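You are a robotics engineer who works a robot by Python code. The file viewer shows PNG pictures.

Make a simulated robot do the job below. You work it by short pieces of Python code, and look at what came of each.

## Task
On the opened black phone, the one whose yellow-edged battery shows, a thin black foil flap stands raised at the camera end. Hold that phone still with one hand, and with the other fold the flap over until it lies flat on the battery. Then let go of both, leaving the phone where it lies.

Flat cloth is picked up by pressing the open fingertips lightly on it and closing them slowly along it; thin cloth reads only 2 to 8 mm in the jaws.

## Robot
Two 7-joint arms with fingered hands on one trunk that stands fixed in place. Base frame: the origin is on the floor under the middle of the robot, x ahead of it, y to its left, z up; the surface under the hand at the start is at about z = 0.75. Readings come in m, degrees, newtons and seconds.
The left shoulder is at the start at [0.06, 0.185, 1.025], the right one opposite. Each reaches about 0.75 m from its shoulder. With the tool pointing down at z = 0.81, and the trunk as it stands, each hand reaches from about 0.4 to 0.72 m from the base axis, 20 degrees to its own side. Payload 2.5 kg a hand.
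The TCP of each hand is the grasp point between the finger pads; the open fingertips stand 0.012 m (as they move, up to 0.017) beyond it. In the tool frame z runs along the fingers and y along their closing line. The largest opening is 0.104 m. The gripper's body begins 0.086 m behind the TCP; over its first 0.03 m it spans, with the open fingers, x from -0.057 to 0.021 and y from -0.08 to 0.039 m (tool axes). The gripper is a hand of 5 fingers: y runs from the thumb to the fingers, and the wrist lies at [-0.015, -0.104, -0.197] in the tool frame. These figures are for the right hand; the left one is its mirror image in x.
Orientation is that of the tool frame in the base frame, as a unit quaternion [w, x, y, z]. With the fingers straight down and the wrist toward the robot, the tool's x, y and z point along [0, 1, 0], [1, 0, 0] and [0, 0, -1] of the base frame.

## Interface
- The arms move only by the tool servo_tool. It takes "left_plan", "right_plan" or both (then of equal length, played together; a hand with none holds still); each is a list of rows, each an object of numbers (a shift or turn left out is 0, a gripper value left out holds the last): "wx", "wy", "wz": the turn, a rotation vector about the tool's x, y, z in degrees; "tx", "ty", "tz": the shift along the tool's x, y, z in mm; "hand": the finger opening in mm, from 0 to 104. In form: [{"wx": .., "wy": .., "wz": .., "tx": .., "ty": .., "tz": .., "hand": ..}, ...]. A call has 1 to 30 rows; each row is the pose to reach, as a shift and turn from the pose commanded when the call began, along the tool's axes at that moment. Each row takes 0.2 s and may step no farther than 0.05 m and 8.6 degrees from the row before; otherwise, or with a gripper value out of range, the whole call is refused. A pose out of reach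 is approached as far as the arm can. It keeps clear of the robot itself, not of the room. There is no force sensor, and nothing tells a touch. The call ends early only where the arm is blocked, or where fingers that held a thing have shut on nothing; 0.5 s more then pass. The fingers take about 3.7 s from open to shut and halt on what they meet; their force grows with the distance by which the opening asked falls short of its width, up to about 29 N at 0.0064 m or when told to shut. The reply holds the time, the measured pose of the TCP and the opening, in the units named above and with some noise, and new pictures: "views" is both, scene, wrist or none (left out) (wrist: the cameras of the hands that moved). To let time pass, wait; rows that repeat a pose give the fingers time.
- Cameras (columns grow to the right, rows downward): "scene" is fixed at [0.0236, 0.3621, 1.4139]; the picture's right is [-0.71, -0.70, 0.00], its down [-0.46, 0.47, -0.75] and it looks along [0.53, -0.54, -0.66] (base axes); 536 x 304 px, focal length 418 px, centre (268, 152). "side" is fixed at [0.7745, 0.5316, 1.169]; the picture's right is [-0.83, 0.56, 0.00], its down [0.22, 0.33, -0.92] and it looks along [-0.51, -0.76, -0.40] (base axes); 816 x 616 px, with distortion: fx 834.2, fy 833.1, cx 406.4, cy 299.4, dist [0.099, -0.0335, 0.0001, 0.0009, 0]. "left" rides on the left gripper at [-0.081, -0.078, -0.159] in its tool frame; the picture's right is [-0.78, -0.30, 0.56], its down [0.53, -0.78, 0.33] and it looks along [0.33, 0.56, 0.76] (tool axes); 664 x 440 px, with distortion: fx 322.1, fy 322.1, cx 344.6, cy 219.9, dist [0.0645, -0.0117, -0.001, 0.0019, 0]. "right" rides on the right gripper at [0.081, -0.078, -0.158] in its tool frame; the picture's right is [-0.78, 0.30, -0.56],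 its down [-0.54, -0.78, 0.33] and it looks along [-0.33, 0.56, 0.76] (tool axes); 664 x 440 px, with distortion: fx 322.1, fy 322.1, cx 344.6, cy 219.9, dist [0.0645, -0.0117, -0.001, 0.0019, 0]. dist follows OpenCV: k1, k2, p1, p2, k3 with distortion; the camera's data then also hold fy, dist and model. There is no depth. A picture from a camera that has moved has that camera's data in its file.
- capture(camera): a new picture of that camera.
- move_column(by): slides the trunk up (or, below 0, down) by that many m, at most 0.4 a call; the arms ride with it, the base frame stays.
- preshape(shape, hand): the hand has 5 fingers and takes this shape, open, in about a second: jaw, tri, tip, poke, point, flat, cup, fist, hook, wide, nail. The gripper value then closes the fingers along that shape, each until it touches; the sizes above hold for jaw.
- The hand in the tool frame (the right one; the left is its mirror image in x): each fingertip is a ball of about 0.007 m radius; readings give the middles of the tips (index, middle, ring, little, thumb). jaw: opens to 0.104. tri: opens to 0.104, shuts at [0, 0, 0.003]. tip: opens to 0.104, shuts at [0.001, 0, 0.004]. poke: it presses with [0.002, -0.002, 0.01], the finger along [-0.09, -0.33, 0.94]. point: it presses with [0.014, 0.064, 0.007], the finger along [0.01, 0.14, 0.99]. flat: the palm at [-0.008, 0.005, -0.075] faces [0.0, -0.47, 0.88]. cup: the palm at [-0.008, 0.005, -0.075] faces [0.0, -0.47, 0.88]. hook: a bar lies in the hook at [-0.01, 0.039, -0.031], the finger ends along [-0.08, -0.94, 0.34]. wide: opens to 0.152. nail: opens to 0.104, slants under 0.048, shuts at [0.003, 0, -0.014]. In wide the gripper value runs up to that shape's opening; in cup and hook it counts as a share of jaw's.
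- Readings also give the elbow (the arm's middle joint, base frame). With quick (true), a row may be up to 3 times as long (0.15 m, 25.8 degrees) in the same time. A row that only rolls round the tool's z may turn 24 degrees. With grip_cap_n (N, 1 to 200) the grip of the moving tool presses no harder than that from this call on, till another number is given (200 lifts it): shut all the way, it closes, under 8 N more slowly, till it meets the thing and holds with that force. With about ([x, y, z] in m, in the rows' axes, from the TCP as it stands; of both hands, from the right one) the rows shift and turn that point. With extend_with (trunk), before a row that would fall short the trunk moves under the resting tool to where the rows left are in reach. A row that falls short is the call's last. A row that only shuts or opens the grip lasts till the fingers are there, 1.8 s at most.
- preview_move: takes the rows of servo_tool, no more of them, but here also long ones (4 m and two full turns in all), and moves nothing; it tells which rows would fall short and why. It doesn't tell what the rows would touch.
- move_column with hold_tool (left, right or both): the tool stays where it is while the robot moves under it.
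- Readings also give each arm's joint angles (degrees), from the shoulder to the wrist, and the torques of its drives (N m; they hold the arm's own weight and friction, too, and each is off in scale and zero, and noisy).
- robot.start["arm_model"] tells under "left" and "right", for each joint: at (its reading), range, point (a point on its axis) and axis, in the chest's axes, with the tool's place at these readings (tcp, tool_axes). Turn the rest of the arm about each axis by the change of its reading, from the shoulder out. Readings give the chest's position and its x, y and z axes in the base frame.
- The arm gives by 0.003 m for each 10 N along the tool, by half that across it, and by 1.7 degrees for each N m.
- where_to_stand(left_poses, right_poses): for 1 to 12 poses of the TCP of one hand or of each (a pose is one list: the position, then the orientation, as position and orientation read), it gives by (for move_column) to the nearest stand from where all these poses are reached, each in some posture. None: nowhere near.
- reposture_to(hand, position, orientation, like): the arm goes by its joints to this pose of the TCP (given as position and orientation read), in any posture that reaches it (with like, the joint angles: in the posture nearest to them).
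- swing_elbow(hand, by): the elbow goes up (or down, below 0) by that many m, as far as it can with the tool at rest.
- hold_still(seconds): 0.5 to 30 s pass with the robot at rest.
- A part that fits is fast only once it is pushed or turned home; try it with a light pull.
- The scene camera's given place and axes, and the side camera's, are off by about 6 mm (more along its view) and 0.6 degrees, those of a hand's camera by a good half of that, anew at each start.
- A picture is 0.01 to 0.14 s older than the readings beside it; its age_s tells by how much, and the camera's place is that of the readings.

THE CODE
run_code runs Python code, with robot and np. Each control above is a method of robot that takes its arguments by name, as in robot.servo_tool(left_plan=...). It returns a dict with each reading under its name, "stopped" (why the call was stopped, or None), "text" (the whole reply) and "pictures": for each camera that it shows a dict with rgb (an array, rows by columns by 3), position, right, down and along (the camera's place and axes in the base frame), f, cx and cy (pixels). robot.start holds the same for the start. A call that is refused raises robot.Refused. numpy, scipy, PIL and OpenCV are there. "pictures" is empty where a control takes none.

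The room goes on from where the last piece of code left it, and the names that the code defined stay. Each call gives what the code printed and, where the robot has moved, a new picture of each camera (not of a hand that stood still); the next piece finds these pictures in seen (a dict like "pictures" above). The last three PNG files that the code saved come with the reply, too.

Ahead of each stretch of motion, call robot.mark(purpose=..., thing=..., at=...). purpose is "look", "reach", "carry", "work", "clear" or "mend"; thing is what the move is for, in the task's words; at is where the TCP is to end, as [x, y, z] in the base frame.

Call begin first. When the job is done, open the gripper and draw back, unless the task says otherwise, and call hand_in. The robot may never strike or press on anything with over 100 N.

Request:
begin()

```text
The code runs in /workdir/runs/start0.
clock: 0.0
left_position: [0.4011, 0.1964, 0.9356]
left_orientation: [-0.001, 0.707, 0.707, -0.001]
left_finger_gap: 0.1034
left_shape: jaw
left_fingertips: [[-0.0062, 0.0573, 0.003], [0.0104, 0.0589, 0.0033], [0.0277, 0.0597, 0.0], [0.0437, 0.0569, -0.0181], [-0.0003, -0.0585, 0.0014]]
left_joint angles: [62.8, 50.0, -27.0, 130.2, 64.0, -115.4, 52.5]
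left_joint torques: [8.41, 1.76, 3.3, 0.03, -0.49, 0.4, -0.01]
left_elbow: [0.2276, 0.3846, 0.9604]
right_position: [0.5092, -0.1402, 1.0161]
right_orientation: [-0.001, 0.707, 0.707, -0.001]
right_finger_gap: 0.1037
right_shape: jaw
right_fingertips: [[0.0053, 0.0574, 0.0031], [-0.011, 0.0588, 0.0039], [-0.0282, 0.0593, 0.0002], [-0.043, 0.0575, -0.0194], [0.0, -0.0581, 0.0019]]
right_joint angles: [87.8, 29.1, -42.9, 93.0, 54.6, -112.6, 42.1]
right_joint torques: [14.03, -0.02, 3.07, 0.92, -0.34, 0.65, -0.1]
right_elbow: [0.3016, -0.3034, 1.0316]
trunk travel left (down, up): [-0.58, 0.27]
chest position: [0.004, -0.0003, 1.026]
chest axes: [[1.0, -0.0002, -0.0039], [0.0002, 1.0, -0.0004], [0.0039, 0.0004, 1.0]]
at 0 s; pictures: scene, right, left, side
```

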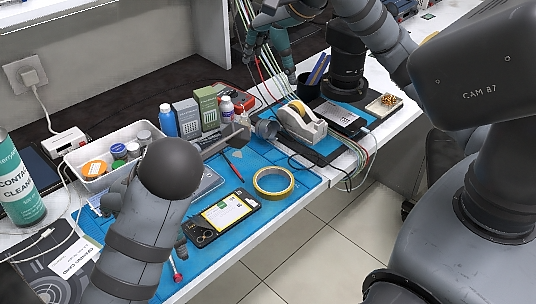

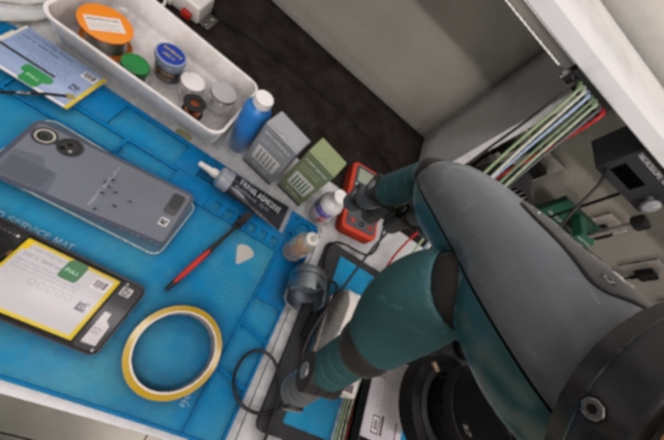

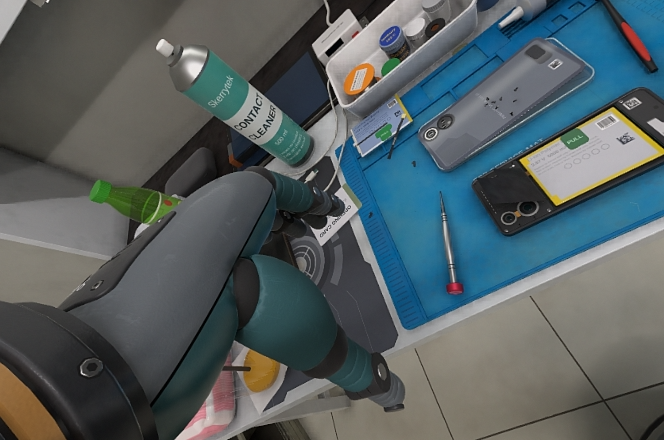

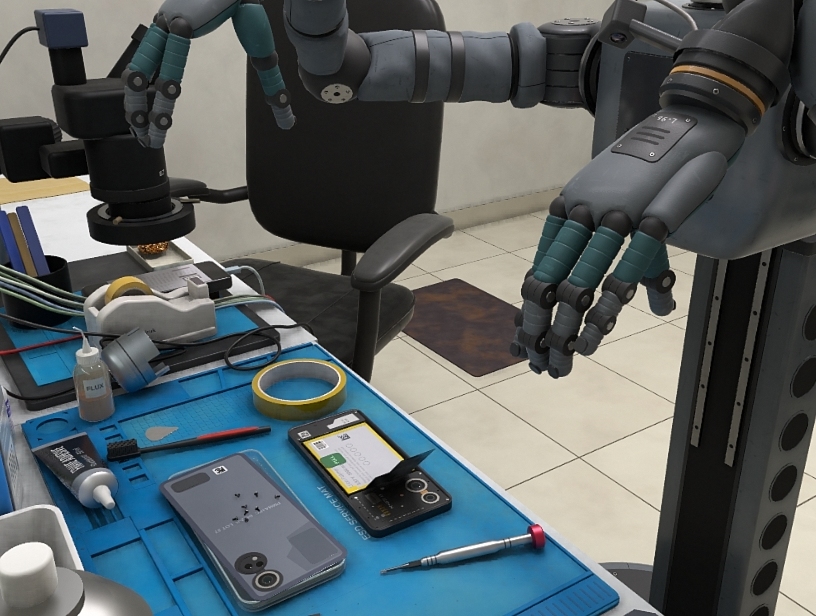

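```python
import cv2, json
from PIL import Image
S=robot.start
print(S.keys())
for k,p in S['pictures'].items():
    print(k,{a:(np.round(b,4).tolist() if not isinstance(b,str) else b) for a,b in p.items() if a!='rgb'})
print(json.dumps(S['arm_model'],default=lambda x:np.array(x).tolist()))
def crop(p,x0,y0,x1,y1,s,name):
    im=Image.fromarray(np.asarray(p['rgb']).astype('uint8')).crop((x0,y0,x1,y1)).resize(((x1-x0)*s,(y1-y0)*s),Image.BICUBIC)
    im.save(name)
P=S['pictures']
crop(P['side'],270,390,480,560,5,'a.png')
crop(P['left'],460,70,664,250,5,'b.png')
crop(P['scene'],165,170,285,260,8,'c.png')
```

```text
dict_keys(['stopped', 'text', 'clock', 'left_position', 'left_orientation', 'left_finger_gap', 'left_shape', 'left_fingertips', 'left_joint angles', 'left_joint torques', 'left_elbow', 'right_position', 'right_orientation', 'right_finger_gap', 'right_shape', 'right_fingertips', 'right_joint angles', 'right_joint torques', 'right_elbow', 'trunk travel left (down, up)', 'chest position', 'chest axes', 'pictures', 'arm_model'])
scene {'position': [0.0236, 0.3621, 1.4139], 'right': [-0.7129, -0.7012, 0.0], 'down': [-0.4632, 0.471, -0.7507], 'along': [0.5264, -0.5352, -0.6606], 'f': 417.6, 'cx': 268.0, 'cy': 152.0, 'age_s': 0.051}
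right {'position': [0.4306, -0.0575, 1.174], 'right': [0.2961, -0.7756, 0.5573], 'down': [-0.7772, -0.5349, -0.3315], 'along': [0.5552, -0.3349, -0.7612], 'f': 322.1, 'cx': 344.6, 'cy': 219.9, 'fy': 322.1, 'dist': [0.0645, -0.0117, -0.001, 0.0019, 0.0], 'model': 'radial', 'age_s': 0.037}
left {'position': [0.3221, 0.1148, 1.0946], 'right': [-0.2958, -0.7768, -0.556], 'down': [-0.7776, 0.5339, -0.3323], 'along': [0.5549, 0.3341, -0.7619], 'f': 322.1, 'cx': 344.6, 'cy': 219.9, 'fy': 322.1, 'dist': [0.0645, -0.0117, -0.001, 0.0019, 0.0], 'model': 'radial', 'age_s': 0.038}
side {'position': [0.7745, 0.5316, 1.169], 'right': [-0.8287, 0.5597, 0.0], 'down': [0.2246, 0.3325, -0.916], 'along': [-0.5127, -0.7591, -0.4012], 'f': 834.2, 'cx': 406.4, 'cy': 299.4, 'fy': 833.1, 'dist': [0.099, -0.0335, 0.0001, 0.0009, 0.0], 'model': 'radial', 'age_s': 0.043}
{"left": {"at": [62.85, 50.03, -27.0, 130.15, 64.03, -115.41, 52.53], "range": [[-66.0, 170.0], [-23.0, 147.0], [-147.0, 147.0], [2.0, 144.0], [-164.0, 164.0], [-115.0, 115.0], [-172.0, 172.0]], "point": [[0.056, 0.1243, 0.0002], [0.056, 0.1845, 0.0003], [0.1024, 0.2466, -0.0233], [0.2249, 0.3857, -0.0654], [0.2572, 0.3351, -0.0067], [0.2878, 0.2107, 0.1102], [0.3212, 0.2107, 0.0665]], "axis": [[0.0, -1.0, -0.0004], [0.4528, -0.0004, 0.8916], [-0.5727, -0.7665, 0.2906], [0.4033, -0.5721, -0.7142], [-0.1761, 0.7174, -0.6741], [-0.6307, -0.608, -0.4822], [-0.6071, -0.0005, 0.7946]], "slides": [false, false, false, false, false, false, false], "tcp": [0.3935, 0.1958, -0.0863], "tool_axes": [[0.0, 1.0, 0.0006], [1.0, 0.0, 0.0067], [0.0067, 0.0006, -1.0]]}, "right": {"at": [87.83, 29.13, -42.86, 92.96, 54.63, -112.65, 42.05], "range": [[-66.0, 170.0], [-23.0, 147.0], [-147.0, 147.0], [2.0, 144.0], [-164.0, 164.0], [-115.0, 115.0], [-172.0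, 172.0]], "point": [[0.056, -0.1253, 0.0001], [0.056, -0.1855, 0.0001], [0.1267, -0.2249, -0.0023], [0.2988, -0.305, 0.0065], [0.3419, -0.2637, 0.0655], [0.3958, -0.1565, 0.1908], [0.4291, -0.1565, 0.1471]], "axis": [[0.0, -1.0, -0.0004], [-0.034, 0.0004, -0.9994], [0.873, -0.4868, -0.0299], [-0.3336, -0.6406, 0.6917], [0.3103, 0.6182, 0.7222], [0.5328, -0.7422, 0.4064], [0.6071, 0.0007, -0.7947]], "slides": [false, false, false, false, false, false, false], "tcp": [0.5015, -0.1414, -0.0058], "tool_axes": [[-0.0007, 1.0, 0.0003], [1.0, 0.0007, 0.0066], [0.0066, 0.0003, -1.0]]}}
at 0 s; pictures: a.png, b.png, c.png
```

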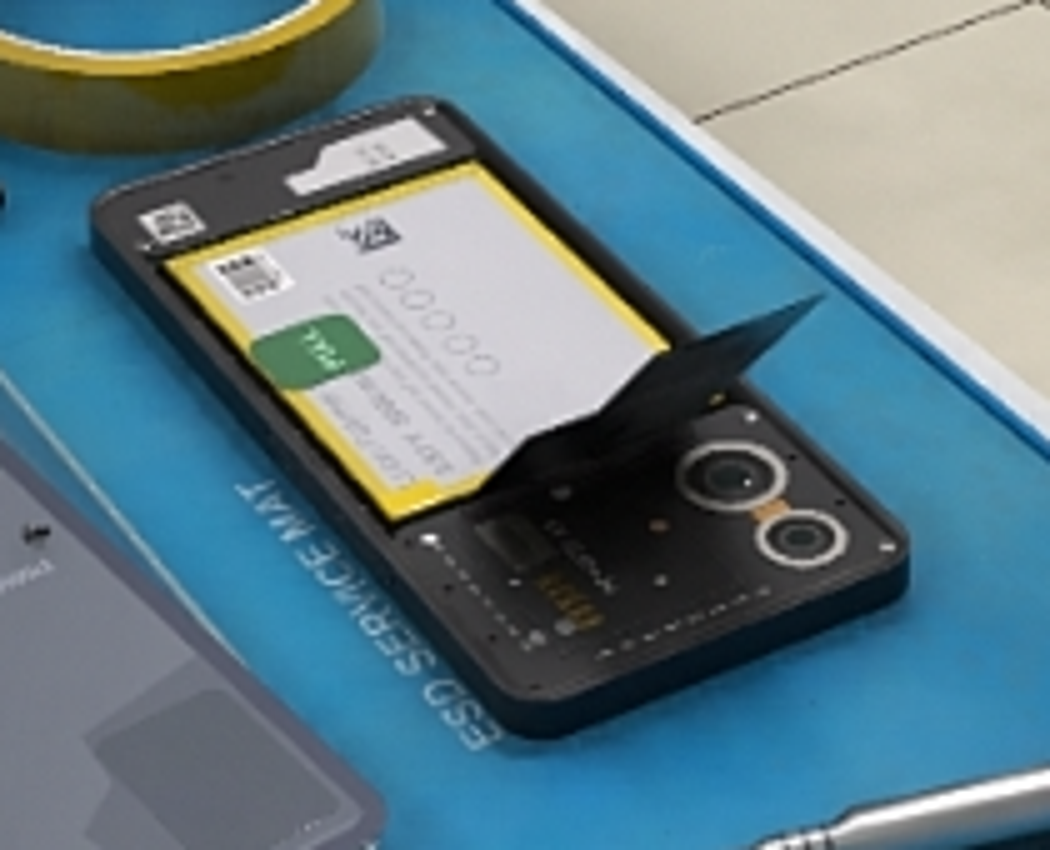

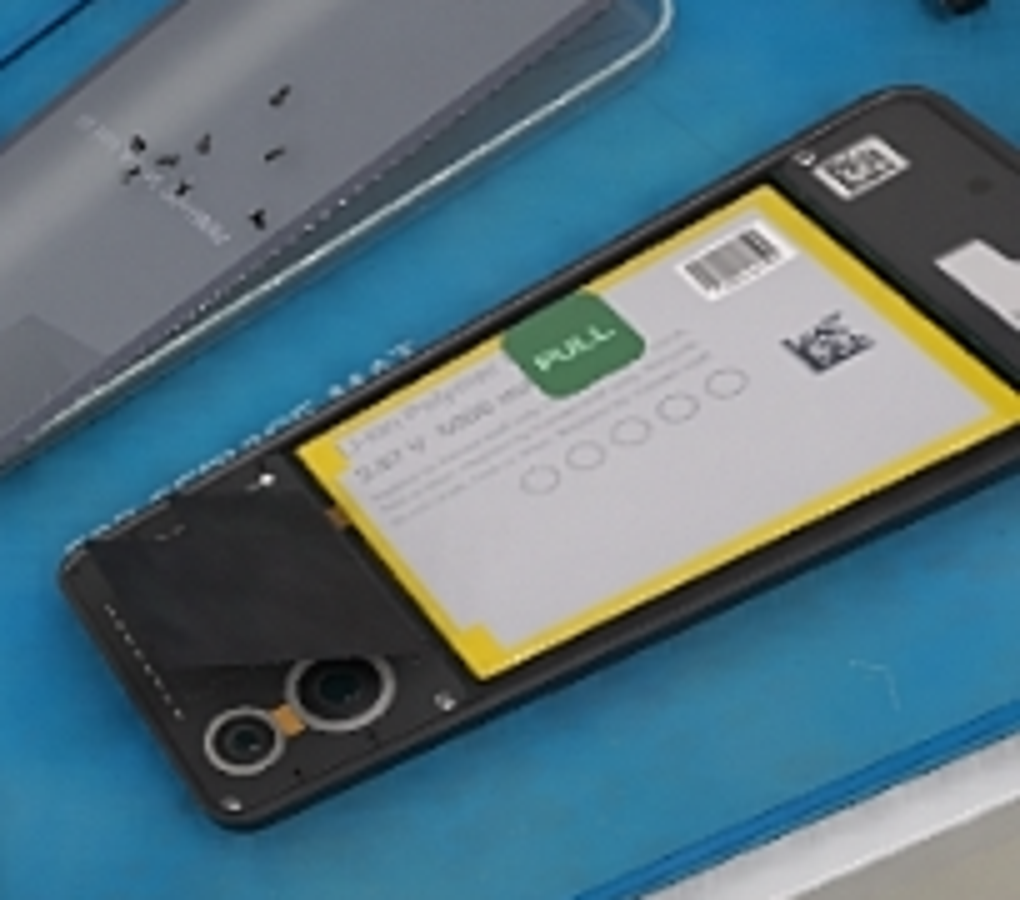

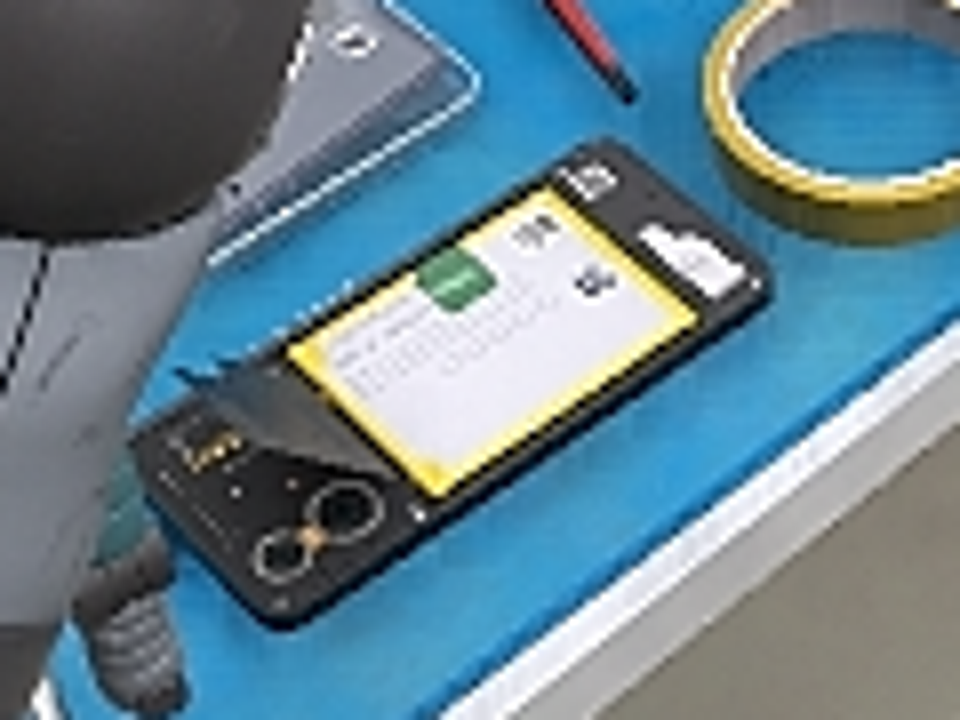

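```python
def Kd(p):
    K=np.array([[p['f'],0,p['cx']],[0,p.get('fy',p['f']),p['cy']],[0,0,1.]])
    d=np.array(p.get('dist',[0,0,0,0,0]),float)
    return K,d
def Rm(p): return np.array([p['right'],p['down'],p['along']],float)
def ray(p,u,v):
    K,d=Kd(p)
    x=cv2.undistortPoints(np.array([[[u,v]]],float),K,d)[0,0]
    r=Rm(p).T@np.array([x[0],x[1],1]);return np.array(p['position'],float),r/np.linalg.norm(r)
def proj(p,X):
    K,d=Kd(p);X=np.atleast_2d(X)
    c=(X-np.array(p['position']))@Rm(p).T
    return cv2.projectPoints(c.reshape(-1,1,3),np.zeros(3),np.zeros(3),K,d)[0].reshape(-1,2)
def tri(obs):
    A=np.zeros((3,3));b=np.zeros(3)
    for p,u,v in obs:
        o,r=ray(p,u,v);M=np.eye(3)-np.outer(r,r);A+=M;b+=M@o
    X=np.linalg.solve(A,b)
    return X,[np.round(proj(p,X)[0]-[u,v],1).tolist() for p,u,v in obs]
def onz(p,u,v,z):
    o,r=ray(p,u,v);return o+r*(z-o[2])/r[2]
crop(P['right'],0,215,160,365,6,'a.png')
sd,lf,sc,rt=P['side'],P['left'],P['scene'],P['right']
h=-0.5
for n,o in dict(A=[(sd,302.6+h,442+h),(lf,613+h,106.8+h),(sc,233.5+h,193.4+h)],B=[(sd,365.2+h,422.6+h),(sc,252.3+h,209.8+h)],C=[(sd,348.8+h,494.2+h),(lf,519.2+h,160+h),(sc,201+h,213.8+h)],D=[(lf,556.4+h,206+h),(sc,219.5+h,232.1+h)]).items():
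    print(n,*tri(o))
def cropg(p,x0,y0,x1,y1,s,name,g=0.5):
    a=np.asarray(p['rgb']).astype(float)[y0:y1,x0:x1]/255
    Image.fromarray((a**g*255).astype('uint8')).resize(((x1-x0)*s,(y1-y0)*s),Image.BICUBIC).save(name)
def avg(cam,n=8):
    L=[robot.capture(camera=cam)['pictures'][cam] for i in range(n)]
    p=dict(L[-1]);p['rgb']=np.mean([np.asarray(q['rgb'],float) for q in L],0)
    for k in ['position','right','down','along']: p[k]=np.mean([q[k] for q in L],0)
    return p
lf=avg('left');sd=avg('side');
cropg(lf,465,140,575,245,9,'b.png',0.45)
cropg(sd,335,435,460,545,8,'c.png',0.45)
```

```text
A [ 0.50323049 -0.02511873  0.76253016] [[4.0, 3.7], [-4.5, -2.0], [2.0, -1.3]]
B [ 0.4440676  -0.01940372  0.76436239] [[3.2, 3.4], [0.4, -2.0]]
C [0.50717144 0.0585905  0.76200436] [[3.2, 3.3], [-4.5, -1.5], [2.5, -1.0]]
D [0.44931899 0.06056816 0.75281632] [[-5.6, -0.8], [2.2, 0.2]]
at 0 s; pictures: a.png, b.png, c.png
```

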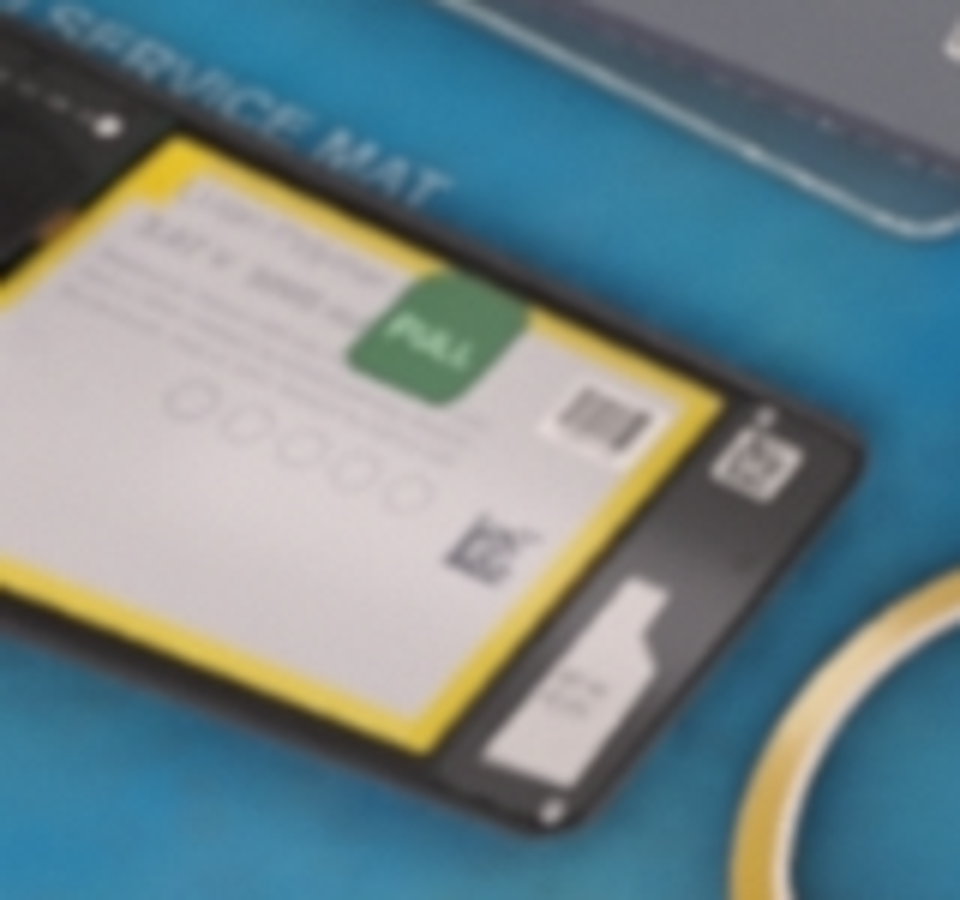

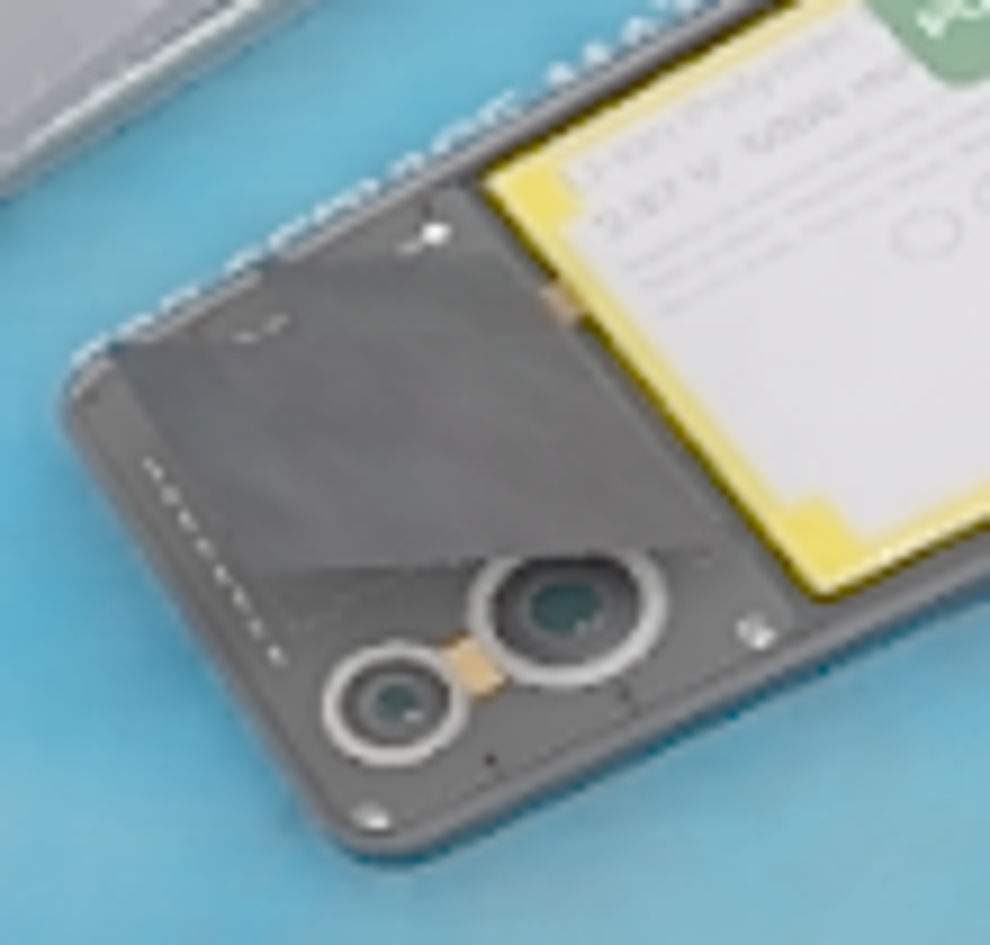

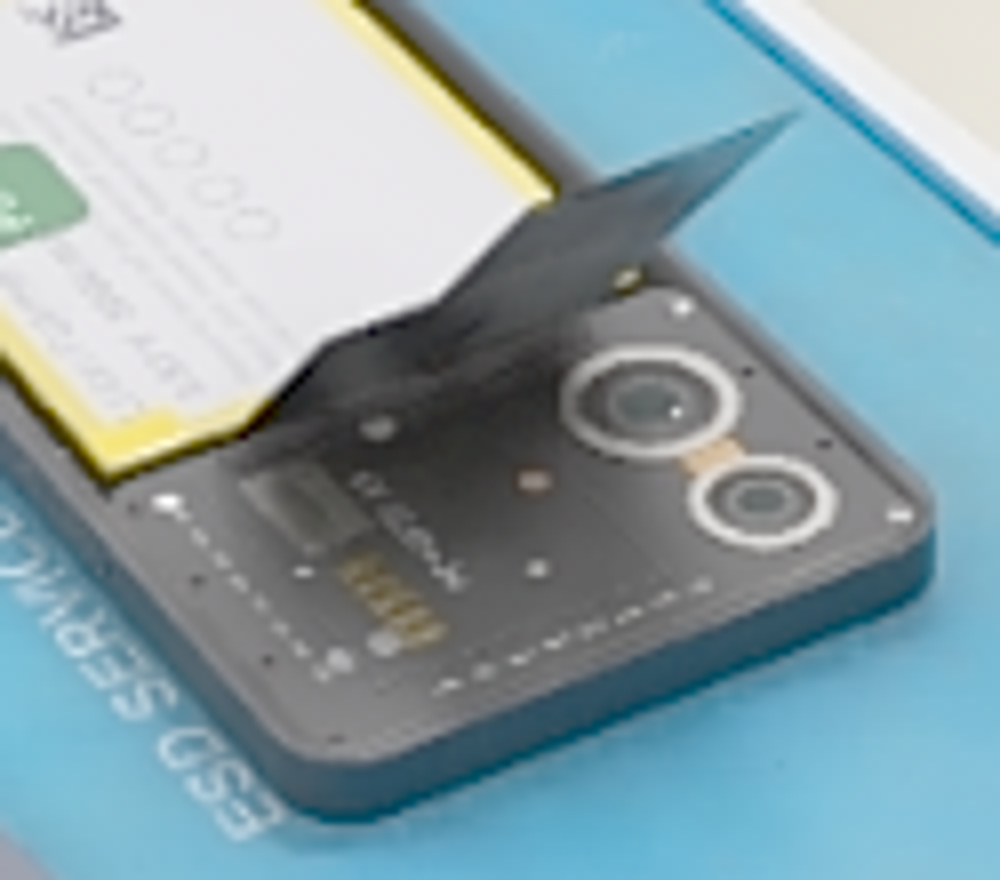

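```python
from scipy.spatial.transform import Rotation as Rot
def Rq(q): return Rot.from_quat([q[1],q[2],q[3],q[0]]).as_matrix()
def tips(r,h): return np.array(r[h+'_position'])+np.array(r[h+'_fingertips'])@Rq(r[h+'_orientation']).T
rt=avg('right');sc=avg('scene')
def ov(p,box,s,name,pts=None,rad=0.007,g=0.7,lines=None):
    x0,y0,x1,y1=box
    a=np.asarray(p['rgb']).astype(float)[y0:y1,x0:x1]/255
    im=np.array(Image.fromarray((a**g*255).astype('uint8')).resize(((x1-x0)*s,(y1-y0)*s),Image.BICUBIC))
    if pts is not None:
        for X in np.atleast_2d(pts):
            u,v=proj(p,X)[0];d=(X-np.array(p['position']))@np.array(p['along'])
            cv2.circle(im,(int((u+.5-x0)*s),int((v+.5-y0)*s)),max(2,int(rad*p['f']/d*s)),(255,0,0),1)
    if lines is not None:
        for L in lines:
            q=(proj(p,np.array(L))+.5-[x0,y0])*s
            cv2.polylines(im,[q.astype(np.int32)],False,(0,255,0),1)
    Image.fromarray(im).save(name)
ov(sd,(490,250,700,400),5,'a.png',tips(S,'left'))
ov(sd,(100,50,320,170),5,'b.png',tips(S,'right'))
ov(lf,(280,160,480,430),4,'c.png',tips(S,'left'))
```

```text
at 0 s; pictures: a.png, b.png, c.png
```

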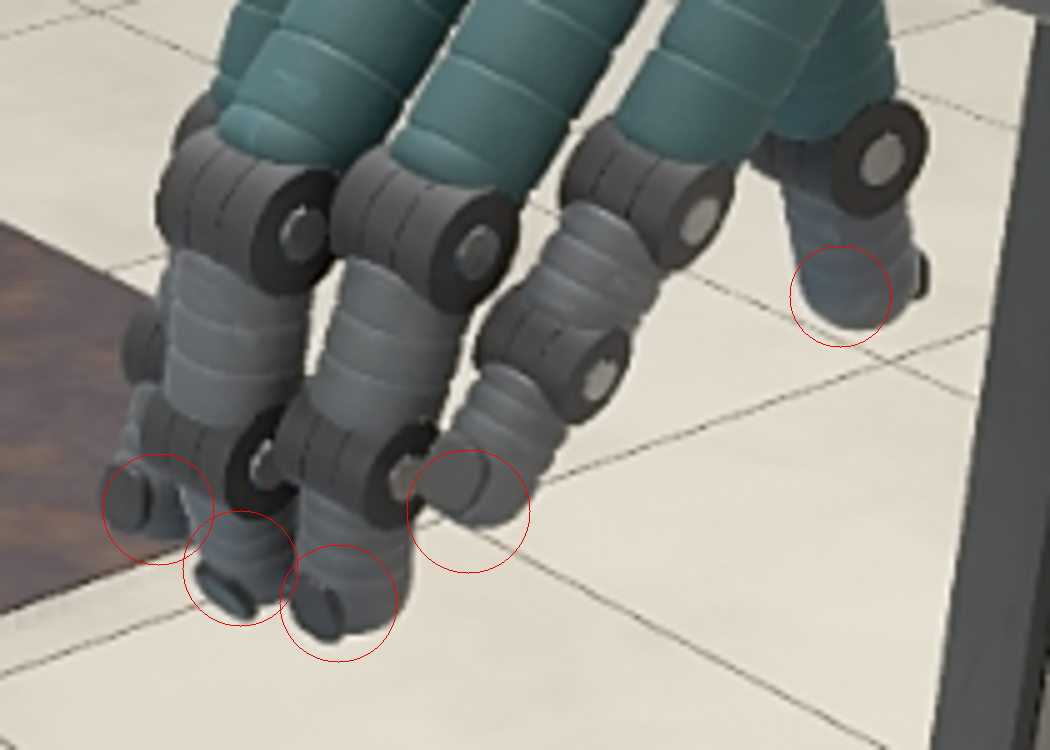

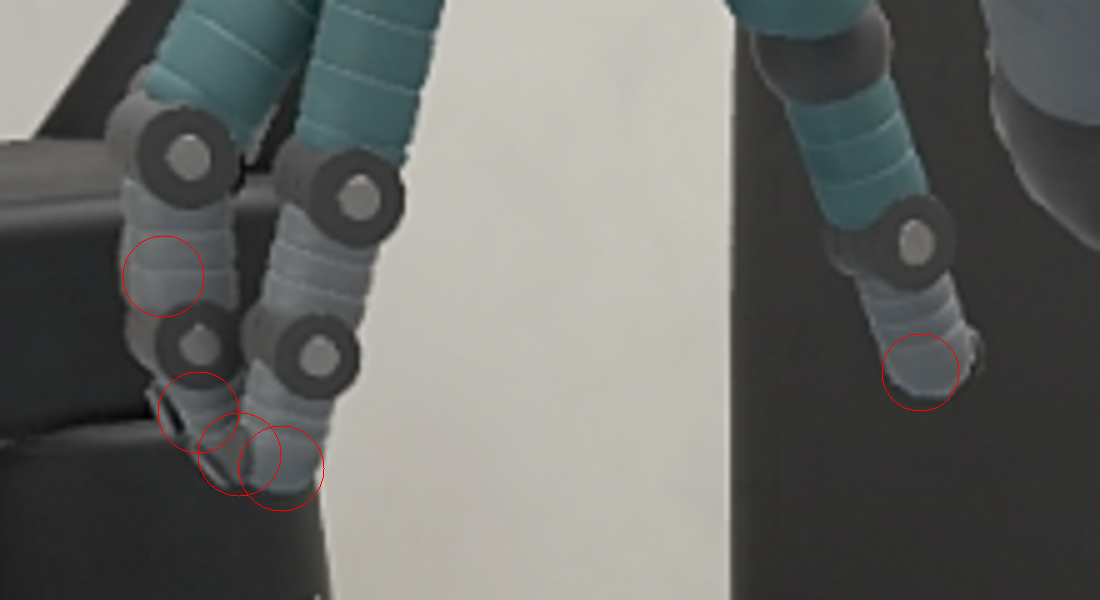

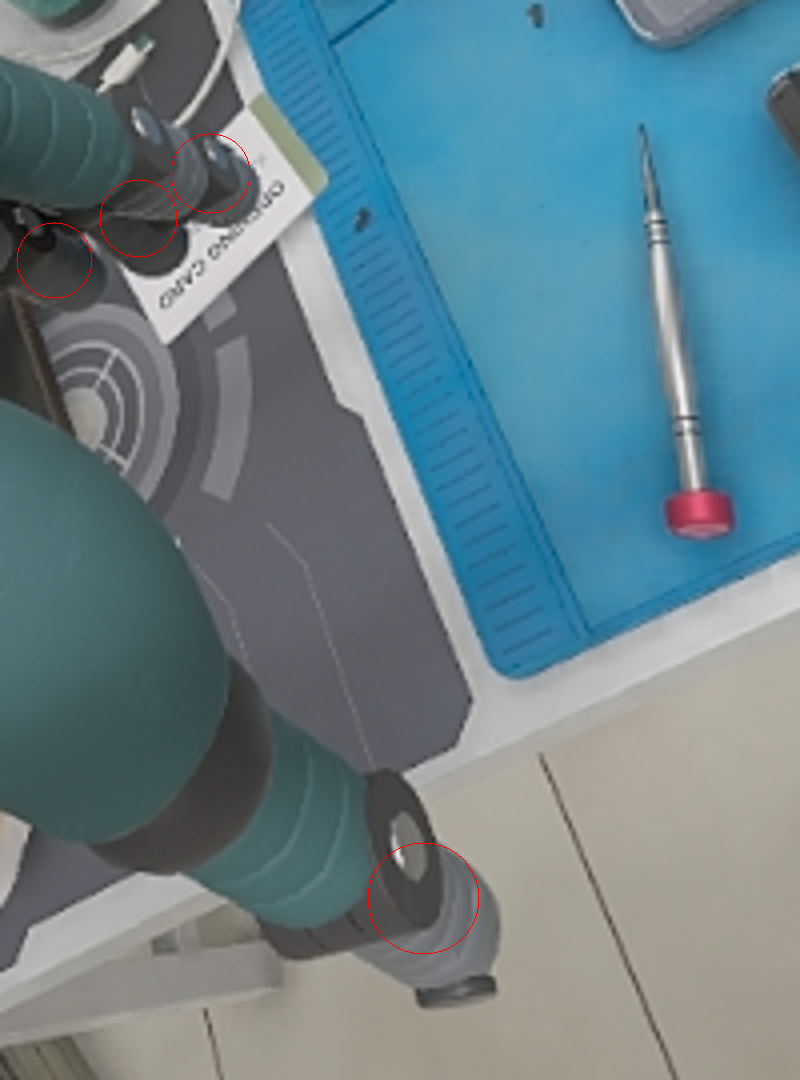

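```python
ov(rt,(260,160,460,430),4,'a.png',tips(S,'right'))
ov(sc,(230,20,320,100),8,'b.png',tips(S,'right'))
ov(sc,(80,180,220,300),7,'c.png',tips(S,'left'))
```

```text
at 0 s; pictures: a.png, b.png, c.png
```

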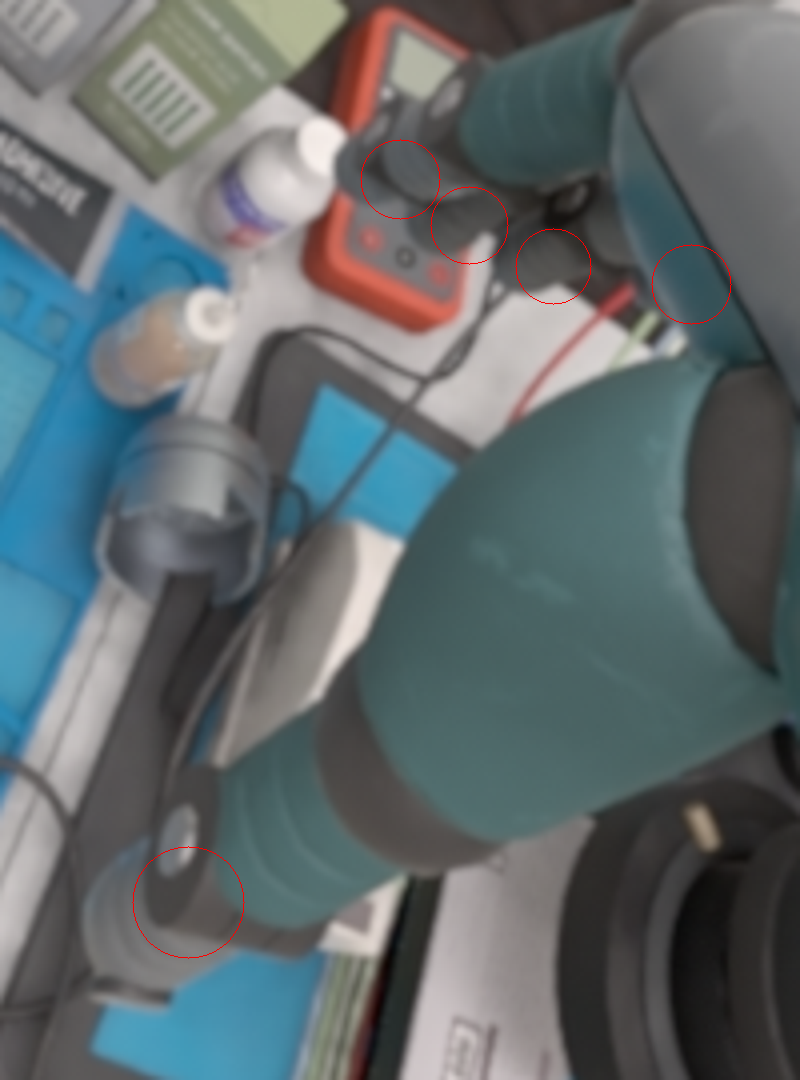

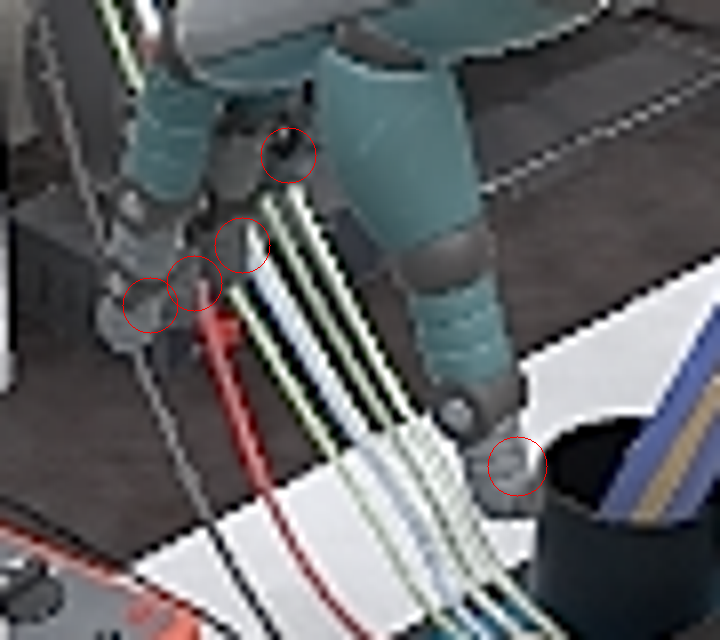

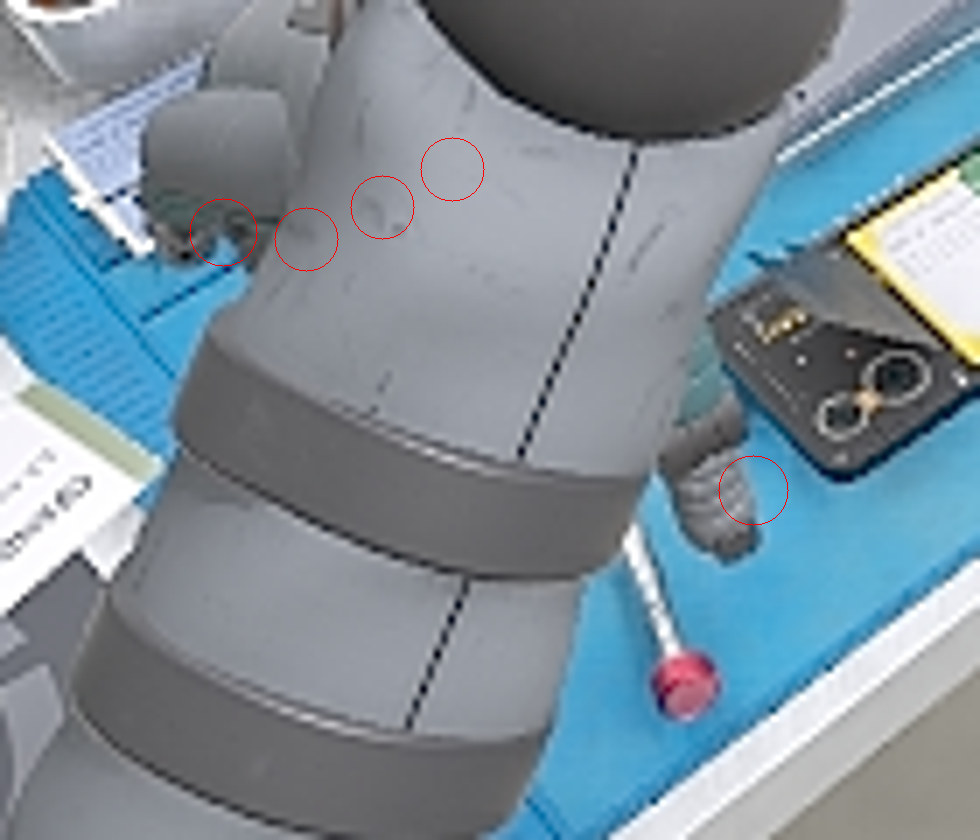

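```python
from scipy.optimize import least_squares
cams=dict(sd=sd,lf=lf,sc=sc,rt=rt)
obs={
'A':dict(sd=(302.6,442),lf=(613,106.8),sc=(233.5,193.4),rt=(120.7,282)),
'B':dict(sd=(365.2,422.6),sc=(252.3,209.8),rt=(71.3,341)),
'C':dict(sd=(348.25,494.5),lf=(518.8,160),sc=(201,213.8),rt=(29.7,237.3)),
'D':dict(lf=(556.3,206.4),sc=(219.5,232.1)),
'QR':dict(sd=(344,437),lf=(625.6,138.6),sc=(239.4,205.4),rt=(81.7,306.7)),
'S1':dict(sd=(355.9,497.6),lf=(513.1,165.9),rt=(18,236)),
'S2':dict(sd=(299.4,439.2),lf=(621.2,101.6),rt=(127.5,284.2)),
'S3':dict(sd=(356,412.2),sc=(259.6,205.5),rt=(91.8,350.2)),
'S4':dict(sd=(420.25,473.1),lf=(549.1,210.2),sc=(217.5,234.25)),
'S5':dict(sd=(447.4,499.25),lf=(506.4,230.8)),
'L1':dict(sd=(416.25,485.25),lf=(528,207.2),sc=(208.25,233.6)),
'L2':dict(sd=(430.25,497.6),lf=(509,218.1),sc=(200.1,239.5)),
'F1':dict(sd=(435.4,448.5),lf=(492.8,203.9)),
'F2':dict(sd=(401.25,460.9),lf=(477.4,178.7)),
'sdtip':dict(sd=(381,573),lf=(440.5,191)),
'cap':dict(sd=(537,537),lf=(455,288.3),sc=(178,278)),
}
TL,TR=tips(S,'left'),tips(S,'right')
known=[('sd',TL[4],(661,304.6)),('sd',TL[2],(560.4,365.4)),('sd',TL[3],(586,344.4)),('sd',TR[4],(285.4,121)),('sd',TR[0],(156.6,140.4)),
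('lf',TL[4],(390,391.25)),('lf',TL[0],(335,207)),('lf',TL[1],(317,219.25)),('lf',TL[2],(297,228.25)),
('rt',TR[4],(260+145/4,160+925/4)),('rt',TR[0],(260+376/4,160+172/4)),('rt',TR[2],(260+535/4,160+258/4)),
('sc',TR[4],(230+505/8,20+487/8)),('sc',TR[0],(230+130/8,20+325/8)),('sc',TL[4],(80+722/7,180+520/7))]
def adj(p,d):
    q=dict(p);R=Rot.from_rotvec(d[3:]).as_matrix()@Rm(p)
    q['position']=np.array(p['position'])+Rm(p).T@d[:3];q['right'],q['down'],q['along']=R;return q
cn=list(cams);pn=list(obs)
X0=np.array([tri([(cams[c],u-.5,v-.5) for c,(u,v) in obs[n].items()])[0] for n in pn])
def res(x):
    D=x[:24].reshape(4,6);X=x[24:].reshape(-1,3);C={c:adj(cams[c],D[i]) for i,c in enumerate(cn)};r=[]
    for i,c in enumerate(cn):
        k=1 if c in('sd','sc') else .6
        r+=list(D[i,:3]/(np.array([.004,.004,.006])*k))+list(D[i,3:]/(np.radians(.45)*k))
    for j,n in enumerate(pn):
        for c,uv in obs[n].items(): r+=list((proj(C[c],X[j])[0]+.5-uv)/(.5 if n not in('F1','F2','cap','sdtip') else 1.2))
    for c,Xk,uv in known: r+=list((proj(C[c],Xk)[0]+.5-uv)/(1.2 if c in('sd','sc') else 2.5))
    r+=list((X[:5,2]-X[:5,2].mean())/.0003)
    return np.array(r)
sol=least_squares(res,np.r_[np.zeros(24),X0.ravel()],x_scale=0.001)
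DD={c:sol.x[:24].reshape(4,6)[i] for i,c in enumerate(cn)};XX=dict(zip(pn,sol.x[24:].reshape(-1,3)))
CC={c:adj(cams[c],DD[c]) for c in cn}
np.set_printoptions(precision=4,suppress=True,linewidth=150)
cov=np.linalg.inv(sol.jac.T@sol.jac);sg=np.sqrt(np.diag(cov))[24:].reshape(-1,3)
print(sol.cost,len(sol.fun))
for c in cn: print(c,DD[c][:3]*1000,np.degrees(DD[c][3:]))
for j,n in enumerate(pn): print(n,XX[n],sg[j])
z0=XX['A'][2]
for nm,c,u,v in [('hn','lf',546.7,200.9),('hf','lf',520.5,167.8),('hf','sd',362,492),('hn','sd',408,473)]: print(nm,onz(CC[c],u-.5,v-.5,z0))
print('notch',tri([(CC['sd'],389.1,472),(CC['lf'],465+185/9-.5,140+335/9-.5)]))
print('notch2',tri([(CC['sd'],335+325/8-.5,435+342/8-.5),(CC['lf'],465+262/9-.5,140+265/9-.5)]))
cropg(sc,175,200,230,250,16,'a.png',0.5)
```

```text
16.105575298639007 151
sd [-0.0053  3.3332  1.9943] [ 0.0045  0.1129 -0.1172]
lf [-2.1405 -2.5042 -1.7929] [-0.2134  0.008   0.2251]
sc [ 1.9394 -2.3753  2.84  ] [-0.2281 -0.241   0.5031]
rt [ 3.7508 -0.3685  3.3327] [ 0.1596 -0.1136 -0.21  ]
A [ 0.5059 -0.0302  0.7605] [0.0008 0.0009 0.0011]
B [ 0.4442 -0.0281  0.7602] [0.0008 0.0009 0.0011]
C [0.5099 0.0545 0.7603] [0.0008 0.0008 0.0011]
D [0.4477 0.0572 0.7604] [0.0008 0.0008 0.0011]
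QR [ 0.4724 -0.017   0.7605] [0.0007 0.0009 0.0011]
S1 [0.5071 0.0617 0.7603] [0.0008 0.0008 0.0011]
S2 [ 0.5061 -0.0367  0.7606] [0.0008 0.001  0.0012]
S3 [ 0.4426 -0.047   0.7606] [0.0008 0.001  0.0012]
S4 [0.4474 0.0637 0.7605] [0.0007 0.0008 0.0011]
S5 [0.4494 0.1036 0.7604] [0.0007 0.0007 0.0011]
L1 [0.4597 0.0757 0.761 ] [0.0007 0.0008 0.0011]
L2 [0.4596 0.0949 0.7609] [0.0007 0.0007 0.0011]
F1 [0.4591 0.1008 0.809 ] [0.001  0.001  0.0013]
F2 [0.4891 0.0988 0.8084] [0.001  0.0011 0.0013]
sdtip [0.5318 0.1364 0.7539] [0.0011 0.0012 0.0015]
cap [0.4217 0.1749 0.7606] [0.001  0.001  0.0014]
hn [0.4566 0.0601 0.7605]
hf [0.5008 0.0581 0.7605]
hf [0.4997 0.0585 0.7605]
hn [0.4556 0.058  0.7605]
notch (array([0.4938, 0.0911, 0.7953]), [[0.7, 0.3], [0.2, -0.6]])
notch2 (array([0.5002, 0.0806, 0.7873]), [[0.1, 0.0], [0.0, -0.1]])
at 0 s; pictures: a.png
```

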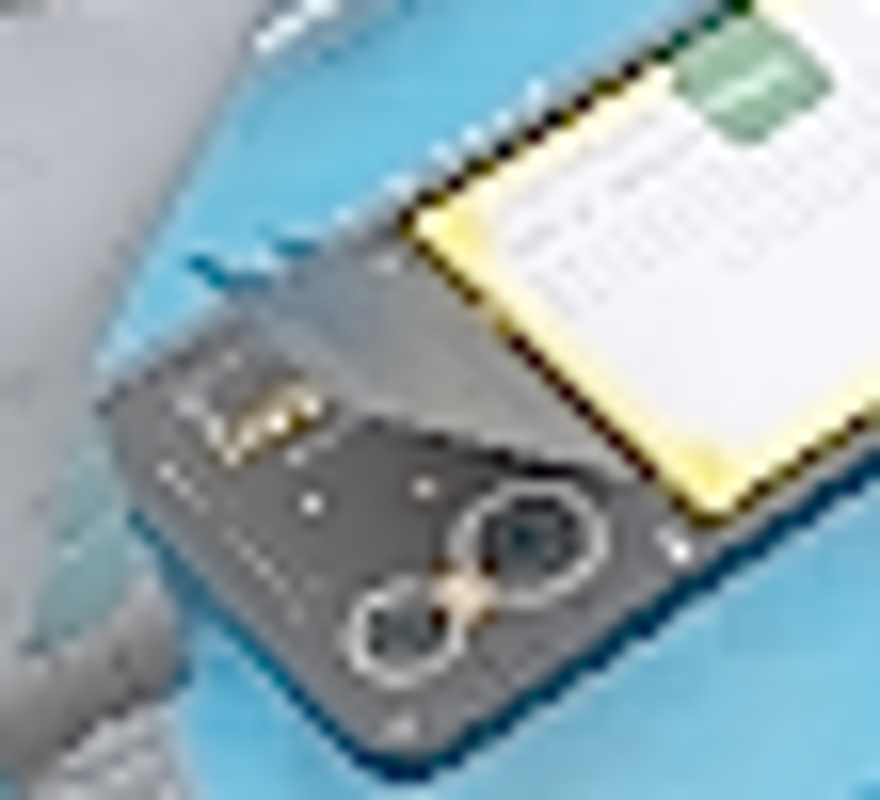

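```python
def ortho(p,z,x0=.40,x1=.60,y0=-.17,y1=.13,s=3500):
    ys=y1-np.arange(int((y1-y0)*s))/s;xs=x1-np.arange(int((x1-x0)*s))/s
    G=np.stack([*np.meshgrid(xs,ys,indexing='ij'),np.full((len(xs),len(ys)),z)],-1)
    uv=proj(p,G.reshape(-1,3)).reshape(len(xs),len(ys),2).astype('float32')
    a=((np.asarray(p['rgb'],float)/255)**.7*255).astype('uint8')
    im=cv2.remap(a,uv[...,0],uv[...,1],cv2.INTER_CUBIC)
    o=im.copy()
    for x in np.arange(np.ceil(x0*50)/50,x1,.02):
        r=int((x1-x)*s);cv2.line(o,(0,r),(im.shape[1],r),(255,255,255),1);cv2.putText(im,'%.2f'%x,(2,r-2),0,.45,(255,0,0),1)
    for y in np.arange(np.ceil(y0*50)/50,y1,.02):
        c=int((y1-y)*s);cv2.line(o,(c,0),(c,im.shape[0]),(255,255,255),1);cv2.putText(im,'%.2f'%y,(c+2,12),0,.45,(255,0,0),1)
    return cv2.addWeighted(im,.7,o,.3,0)
Image.fromarray(ortho(CC['sd'],.7604)).save('a.png')
Image.fromarray(ortho(CC['rt'],.7604)).save('b.png')
Image.fromarray(ortho(CC['lf'],.7604)).save('c.png')
print('can base',onz(CC['lf'],297,150,.75),onz(CC['sc'],30,215,.75))
print('tape top',tri([(CC['sd'],299.5,381),(CC['rt'],171,354),(CC['sc'],273,179.5)]))
```

```text
can base [0.7651 0.3052 0.75  ] [0.7599 0.2987 0.75  ]
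tape top (array([ 0.4645, -0.1111,  0.7715]), [[1.9, -1.1], [2.6, -2.5], [0.2, 0.7]])
at 0 s; pictures: a.png, b.png, c.png
```

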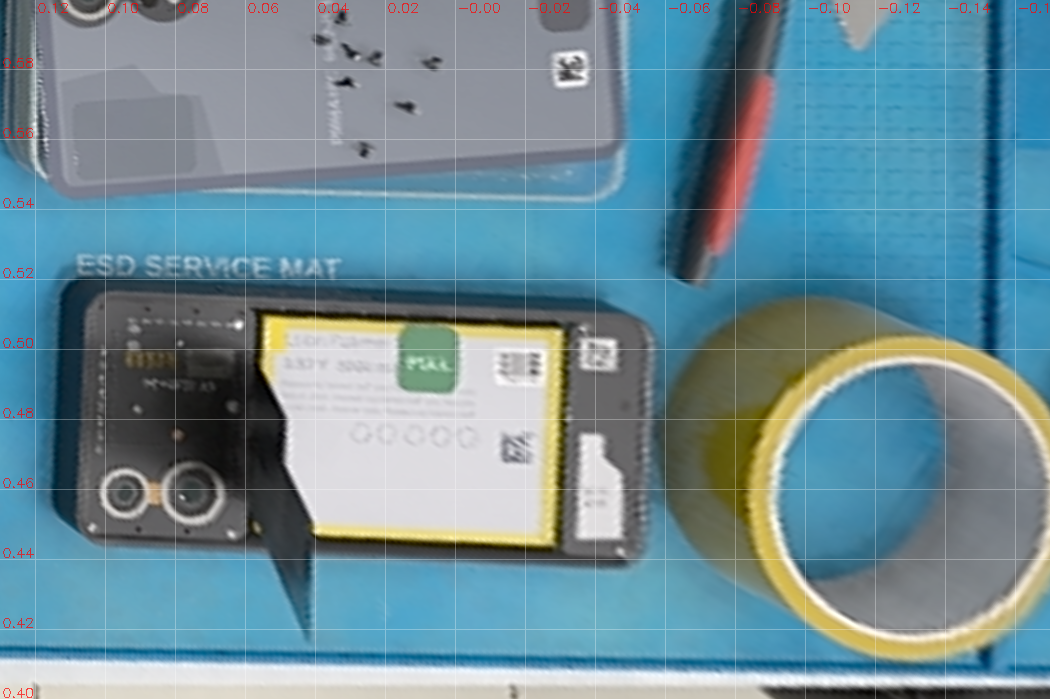

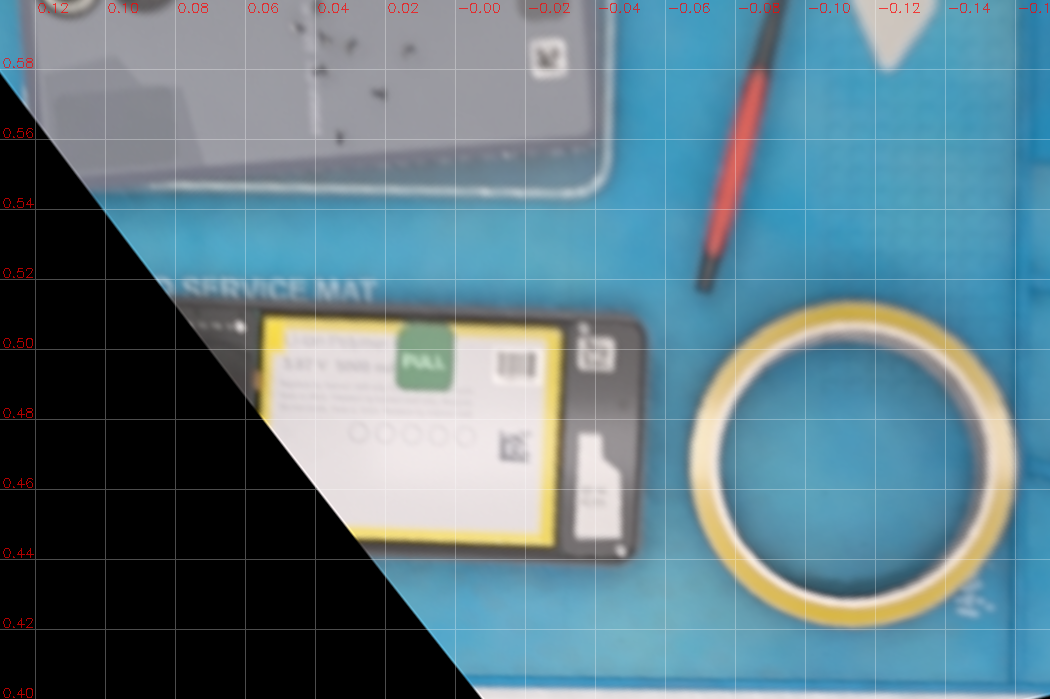

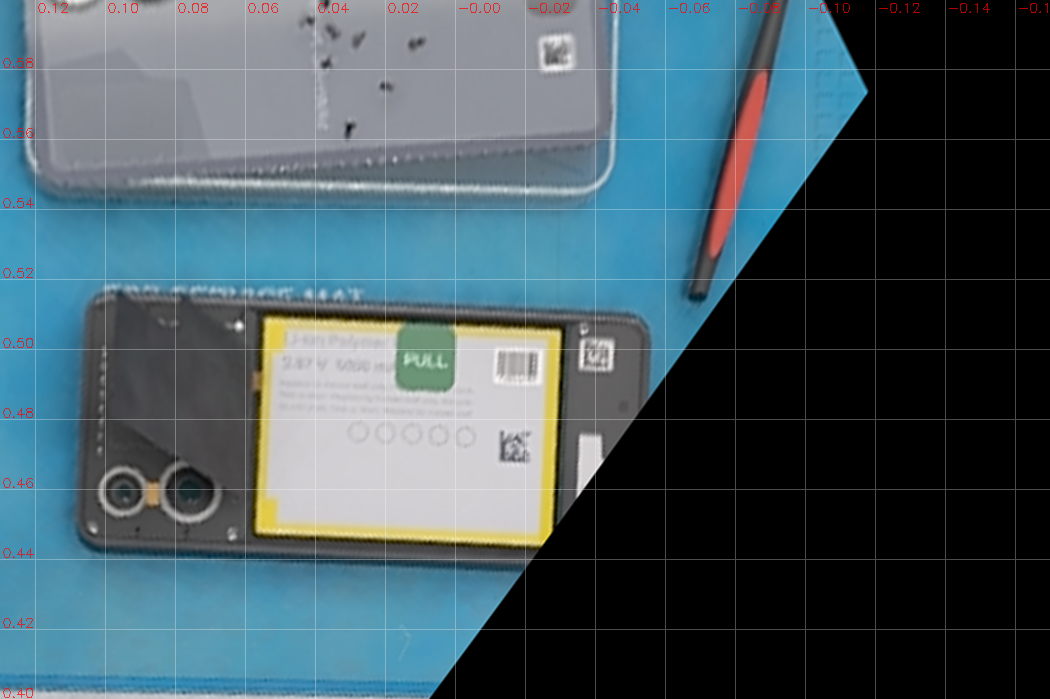

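```python
print('microscope',tri([(CC['sd'],141,218),(CC['sc'],344,88)]))
R0=np.array([[0,1,0],[1,0,0],[0,0,-1.]])
def Rz(a): return Rot.from_euler('z',a,degrees=True).as_matrix()
def Rxt(a): return Rot.from_euler('x',a,degrees=True).as_matrix()
cmd={h:(np.array(S[h+'_position']),Rq(S[h+'_orientation'])) for h in('left','right')}
def rows(h,poses,hand=None):
    p0,Rc=cmd[h];out=[]
    for i,(p,R) in enumerate(poses):
        t=Rc.T@(np.array(p)-p0)*1000;w=Rot.from_matrix(Rc.T@R).as_rotvec(degrees=True)
        d=dict(tx=t[0],ty=t[1],tz=t[2],wx=w[0],wy=w[1],wz=w[2]);d={k:float(v) for k,v in d.items()}
        if hand is not None: d['hand']=float(hand[i] if np.ndim(hand) else hand)
        out.append(d)
    return out
yaw=-2.5
RR=Rz(yaw)@R0;RL=Rz(yaw-90)@R0
print(robot.preview_move(right_plan=rows('right',[([.475,-.03,.80],RR),([.475,-.03,.765],RR)]))['text'])
print(robot.preview_move(right_plan=rows('right',[([.475,-.03,.80],RR)]+[([.475,-.03,.765],RR)]*3),left_plan=rows('left',[([.485,.25,.79],RL),([.483,.2,.77],RL),([.481,.165,.79],RL),([.479,.12,.748],RL)]))['text'])
```

```text
microscope (array([ 0.5092, -0.4066,  0.8592]), [[2.3, 3.0], [0.1, -1.7]])
every row is in reach
right fingertips at the last pose, as now bent (base frame): [[0.533, -0.027, 0.762], [0.533, -0.044, 0.761], [0.532, -0.061, 0.765], [0.53, -0.076, 0.784], [0.416, -0.028, 0.763]]
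every row is in reach
left fingertips at the last pose, as now bent (base frame): [[0.47, 0.062, 0.746], [0.487, 0.06, 0.745], [0.503, 0.059, 0.749], [0.519, 0.061, 0.768], [0.481, 0.179, 0.747]]
right fingertips at the last pose, as now bent (base frame): [[0.533, -0.027, 0.762], [0.533, -0.044, 0.761], [0.532, -0.061, 0.765], [0.53, -0.076, 0.784], [0.416, -0.028, 0.763]]
at 0 s; pictures: scene, side
```

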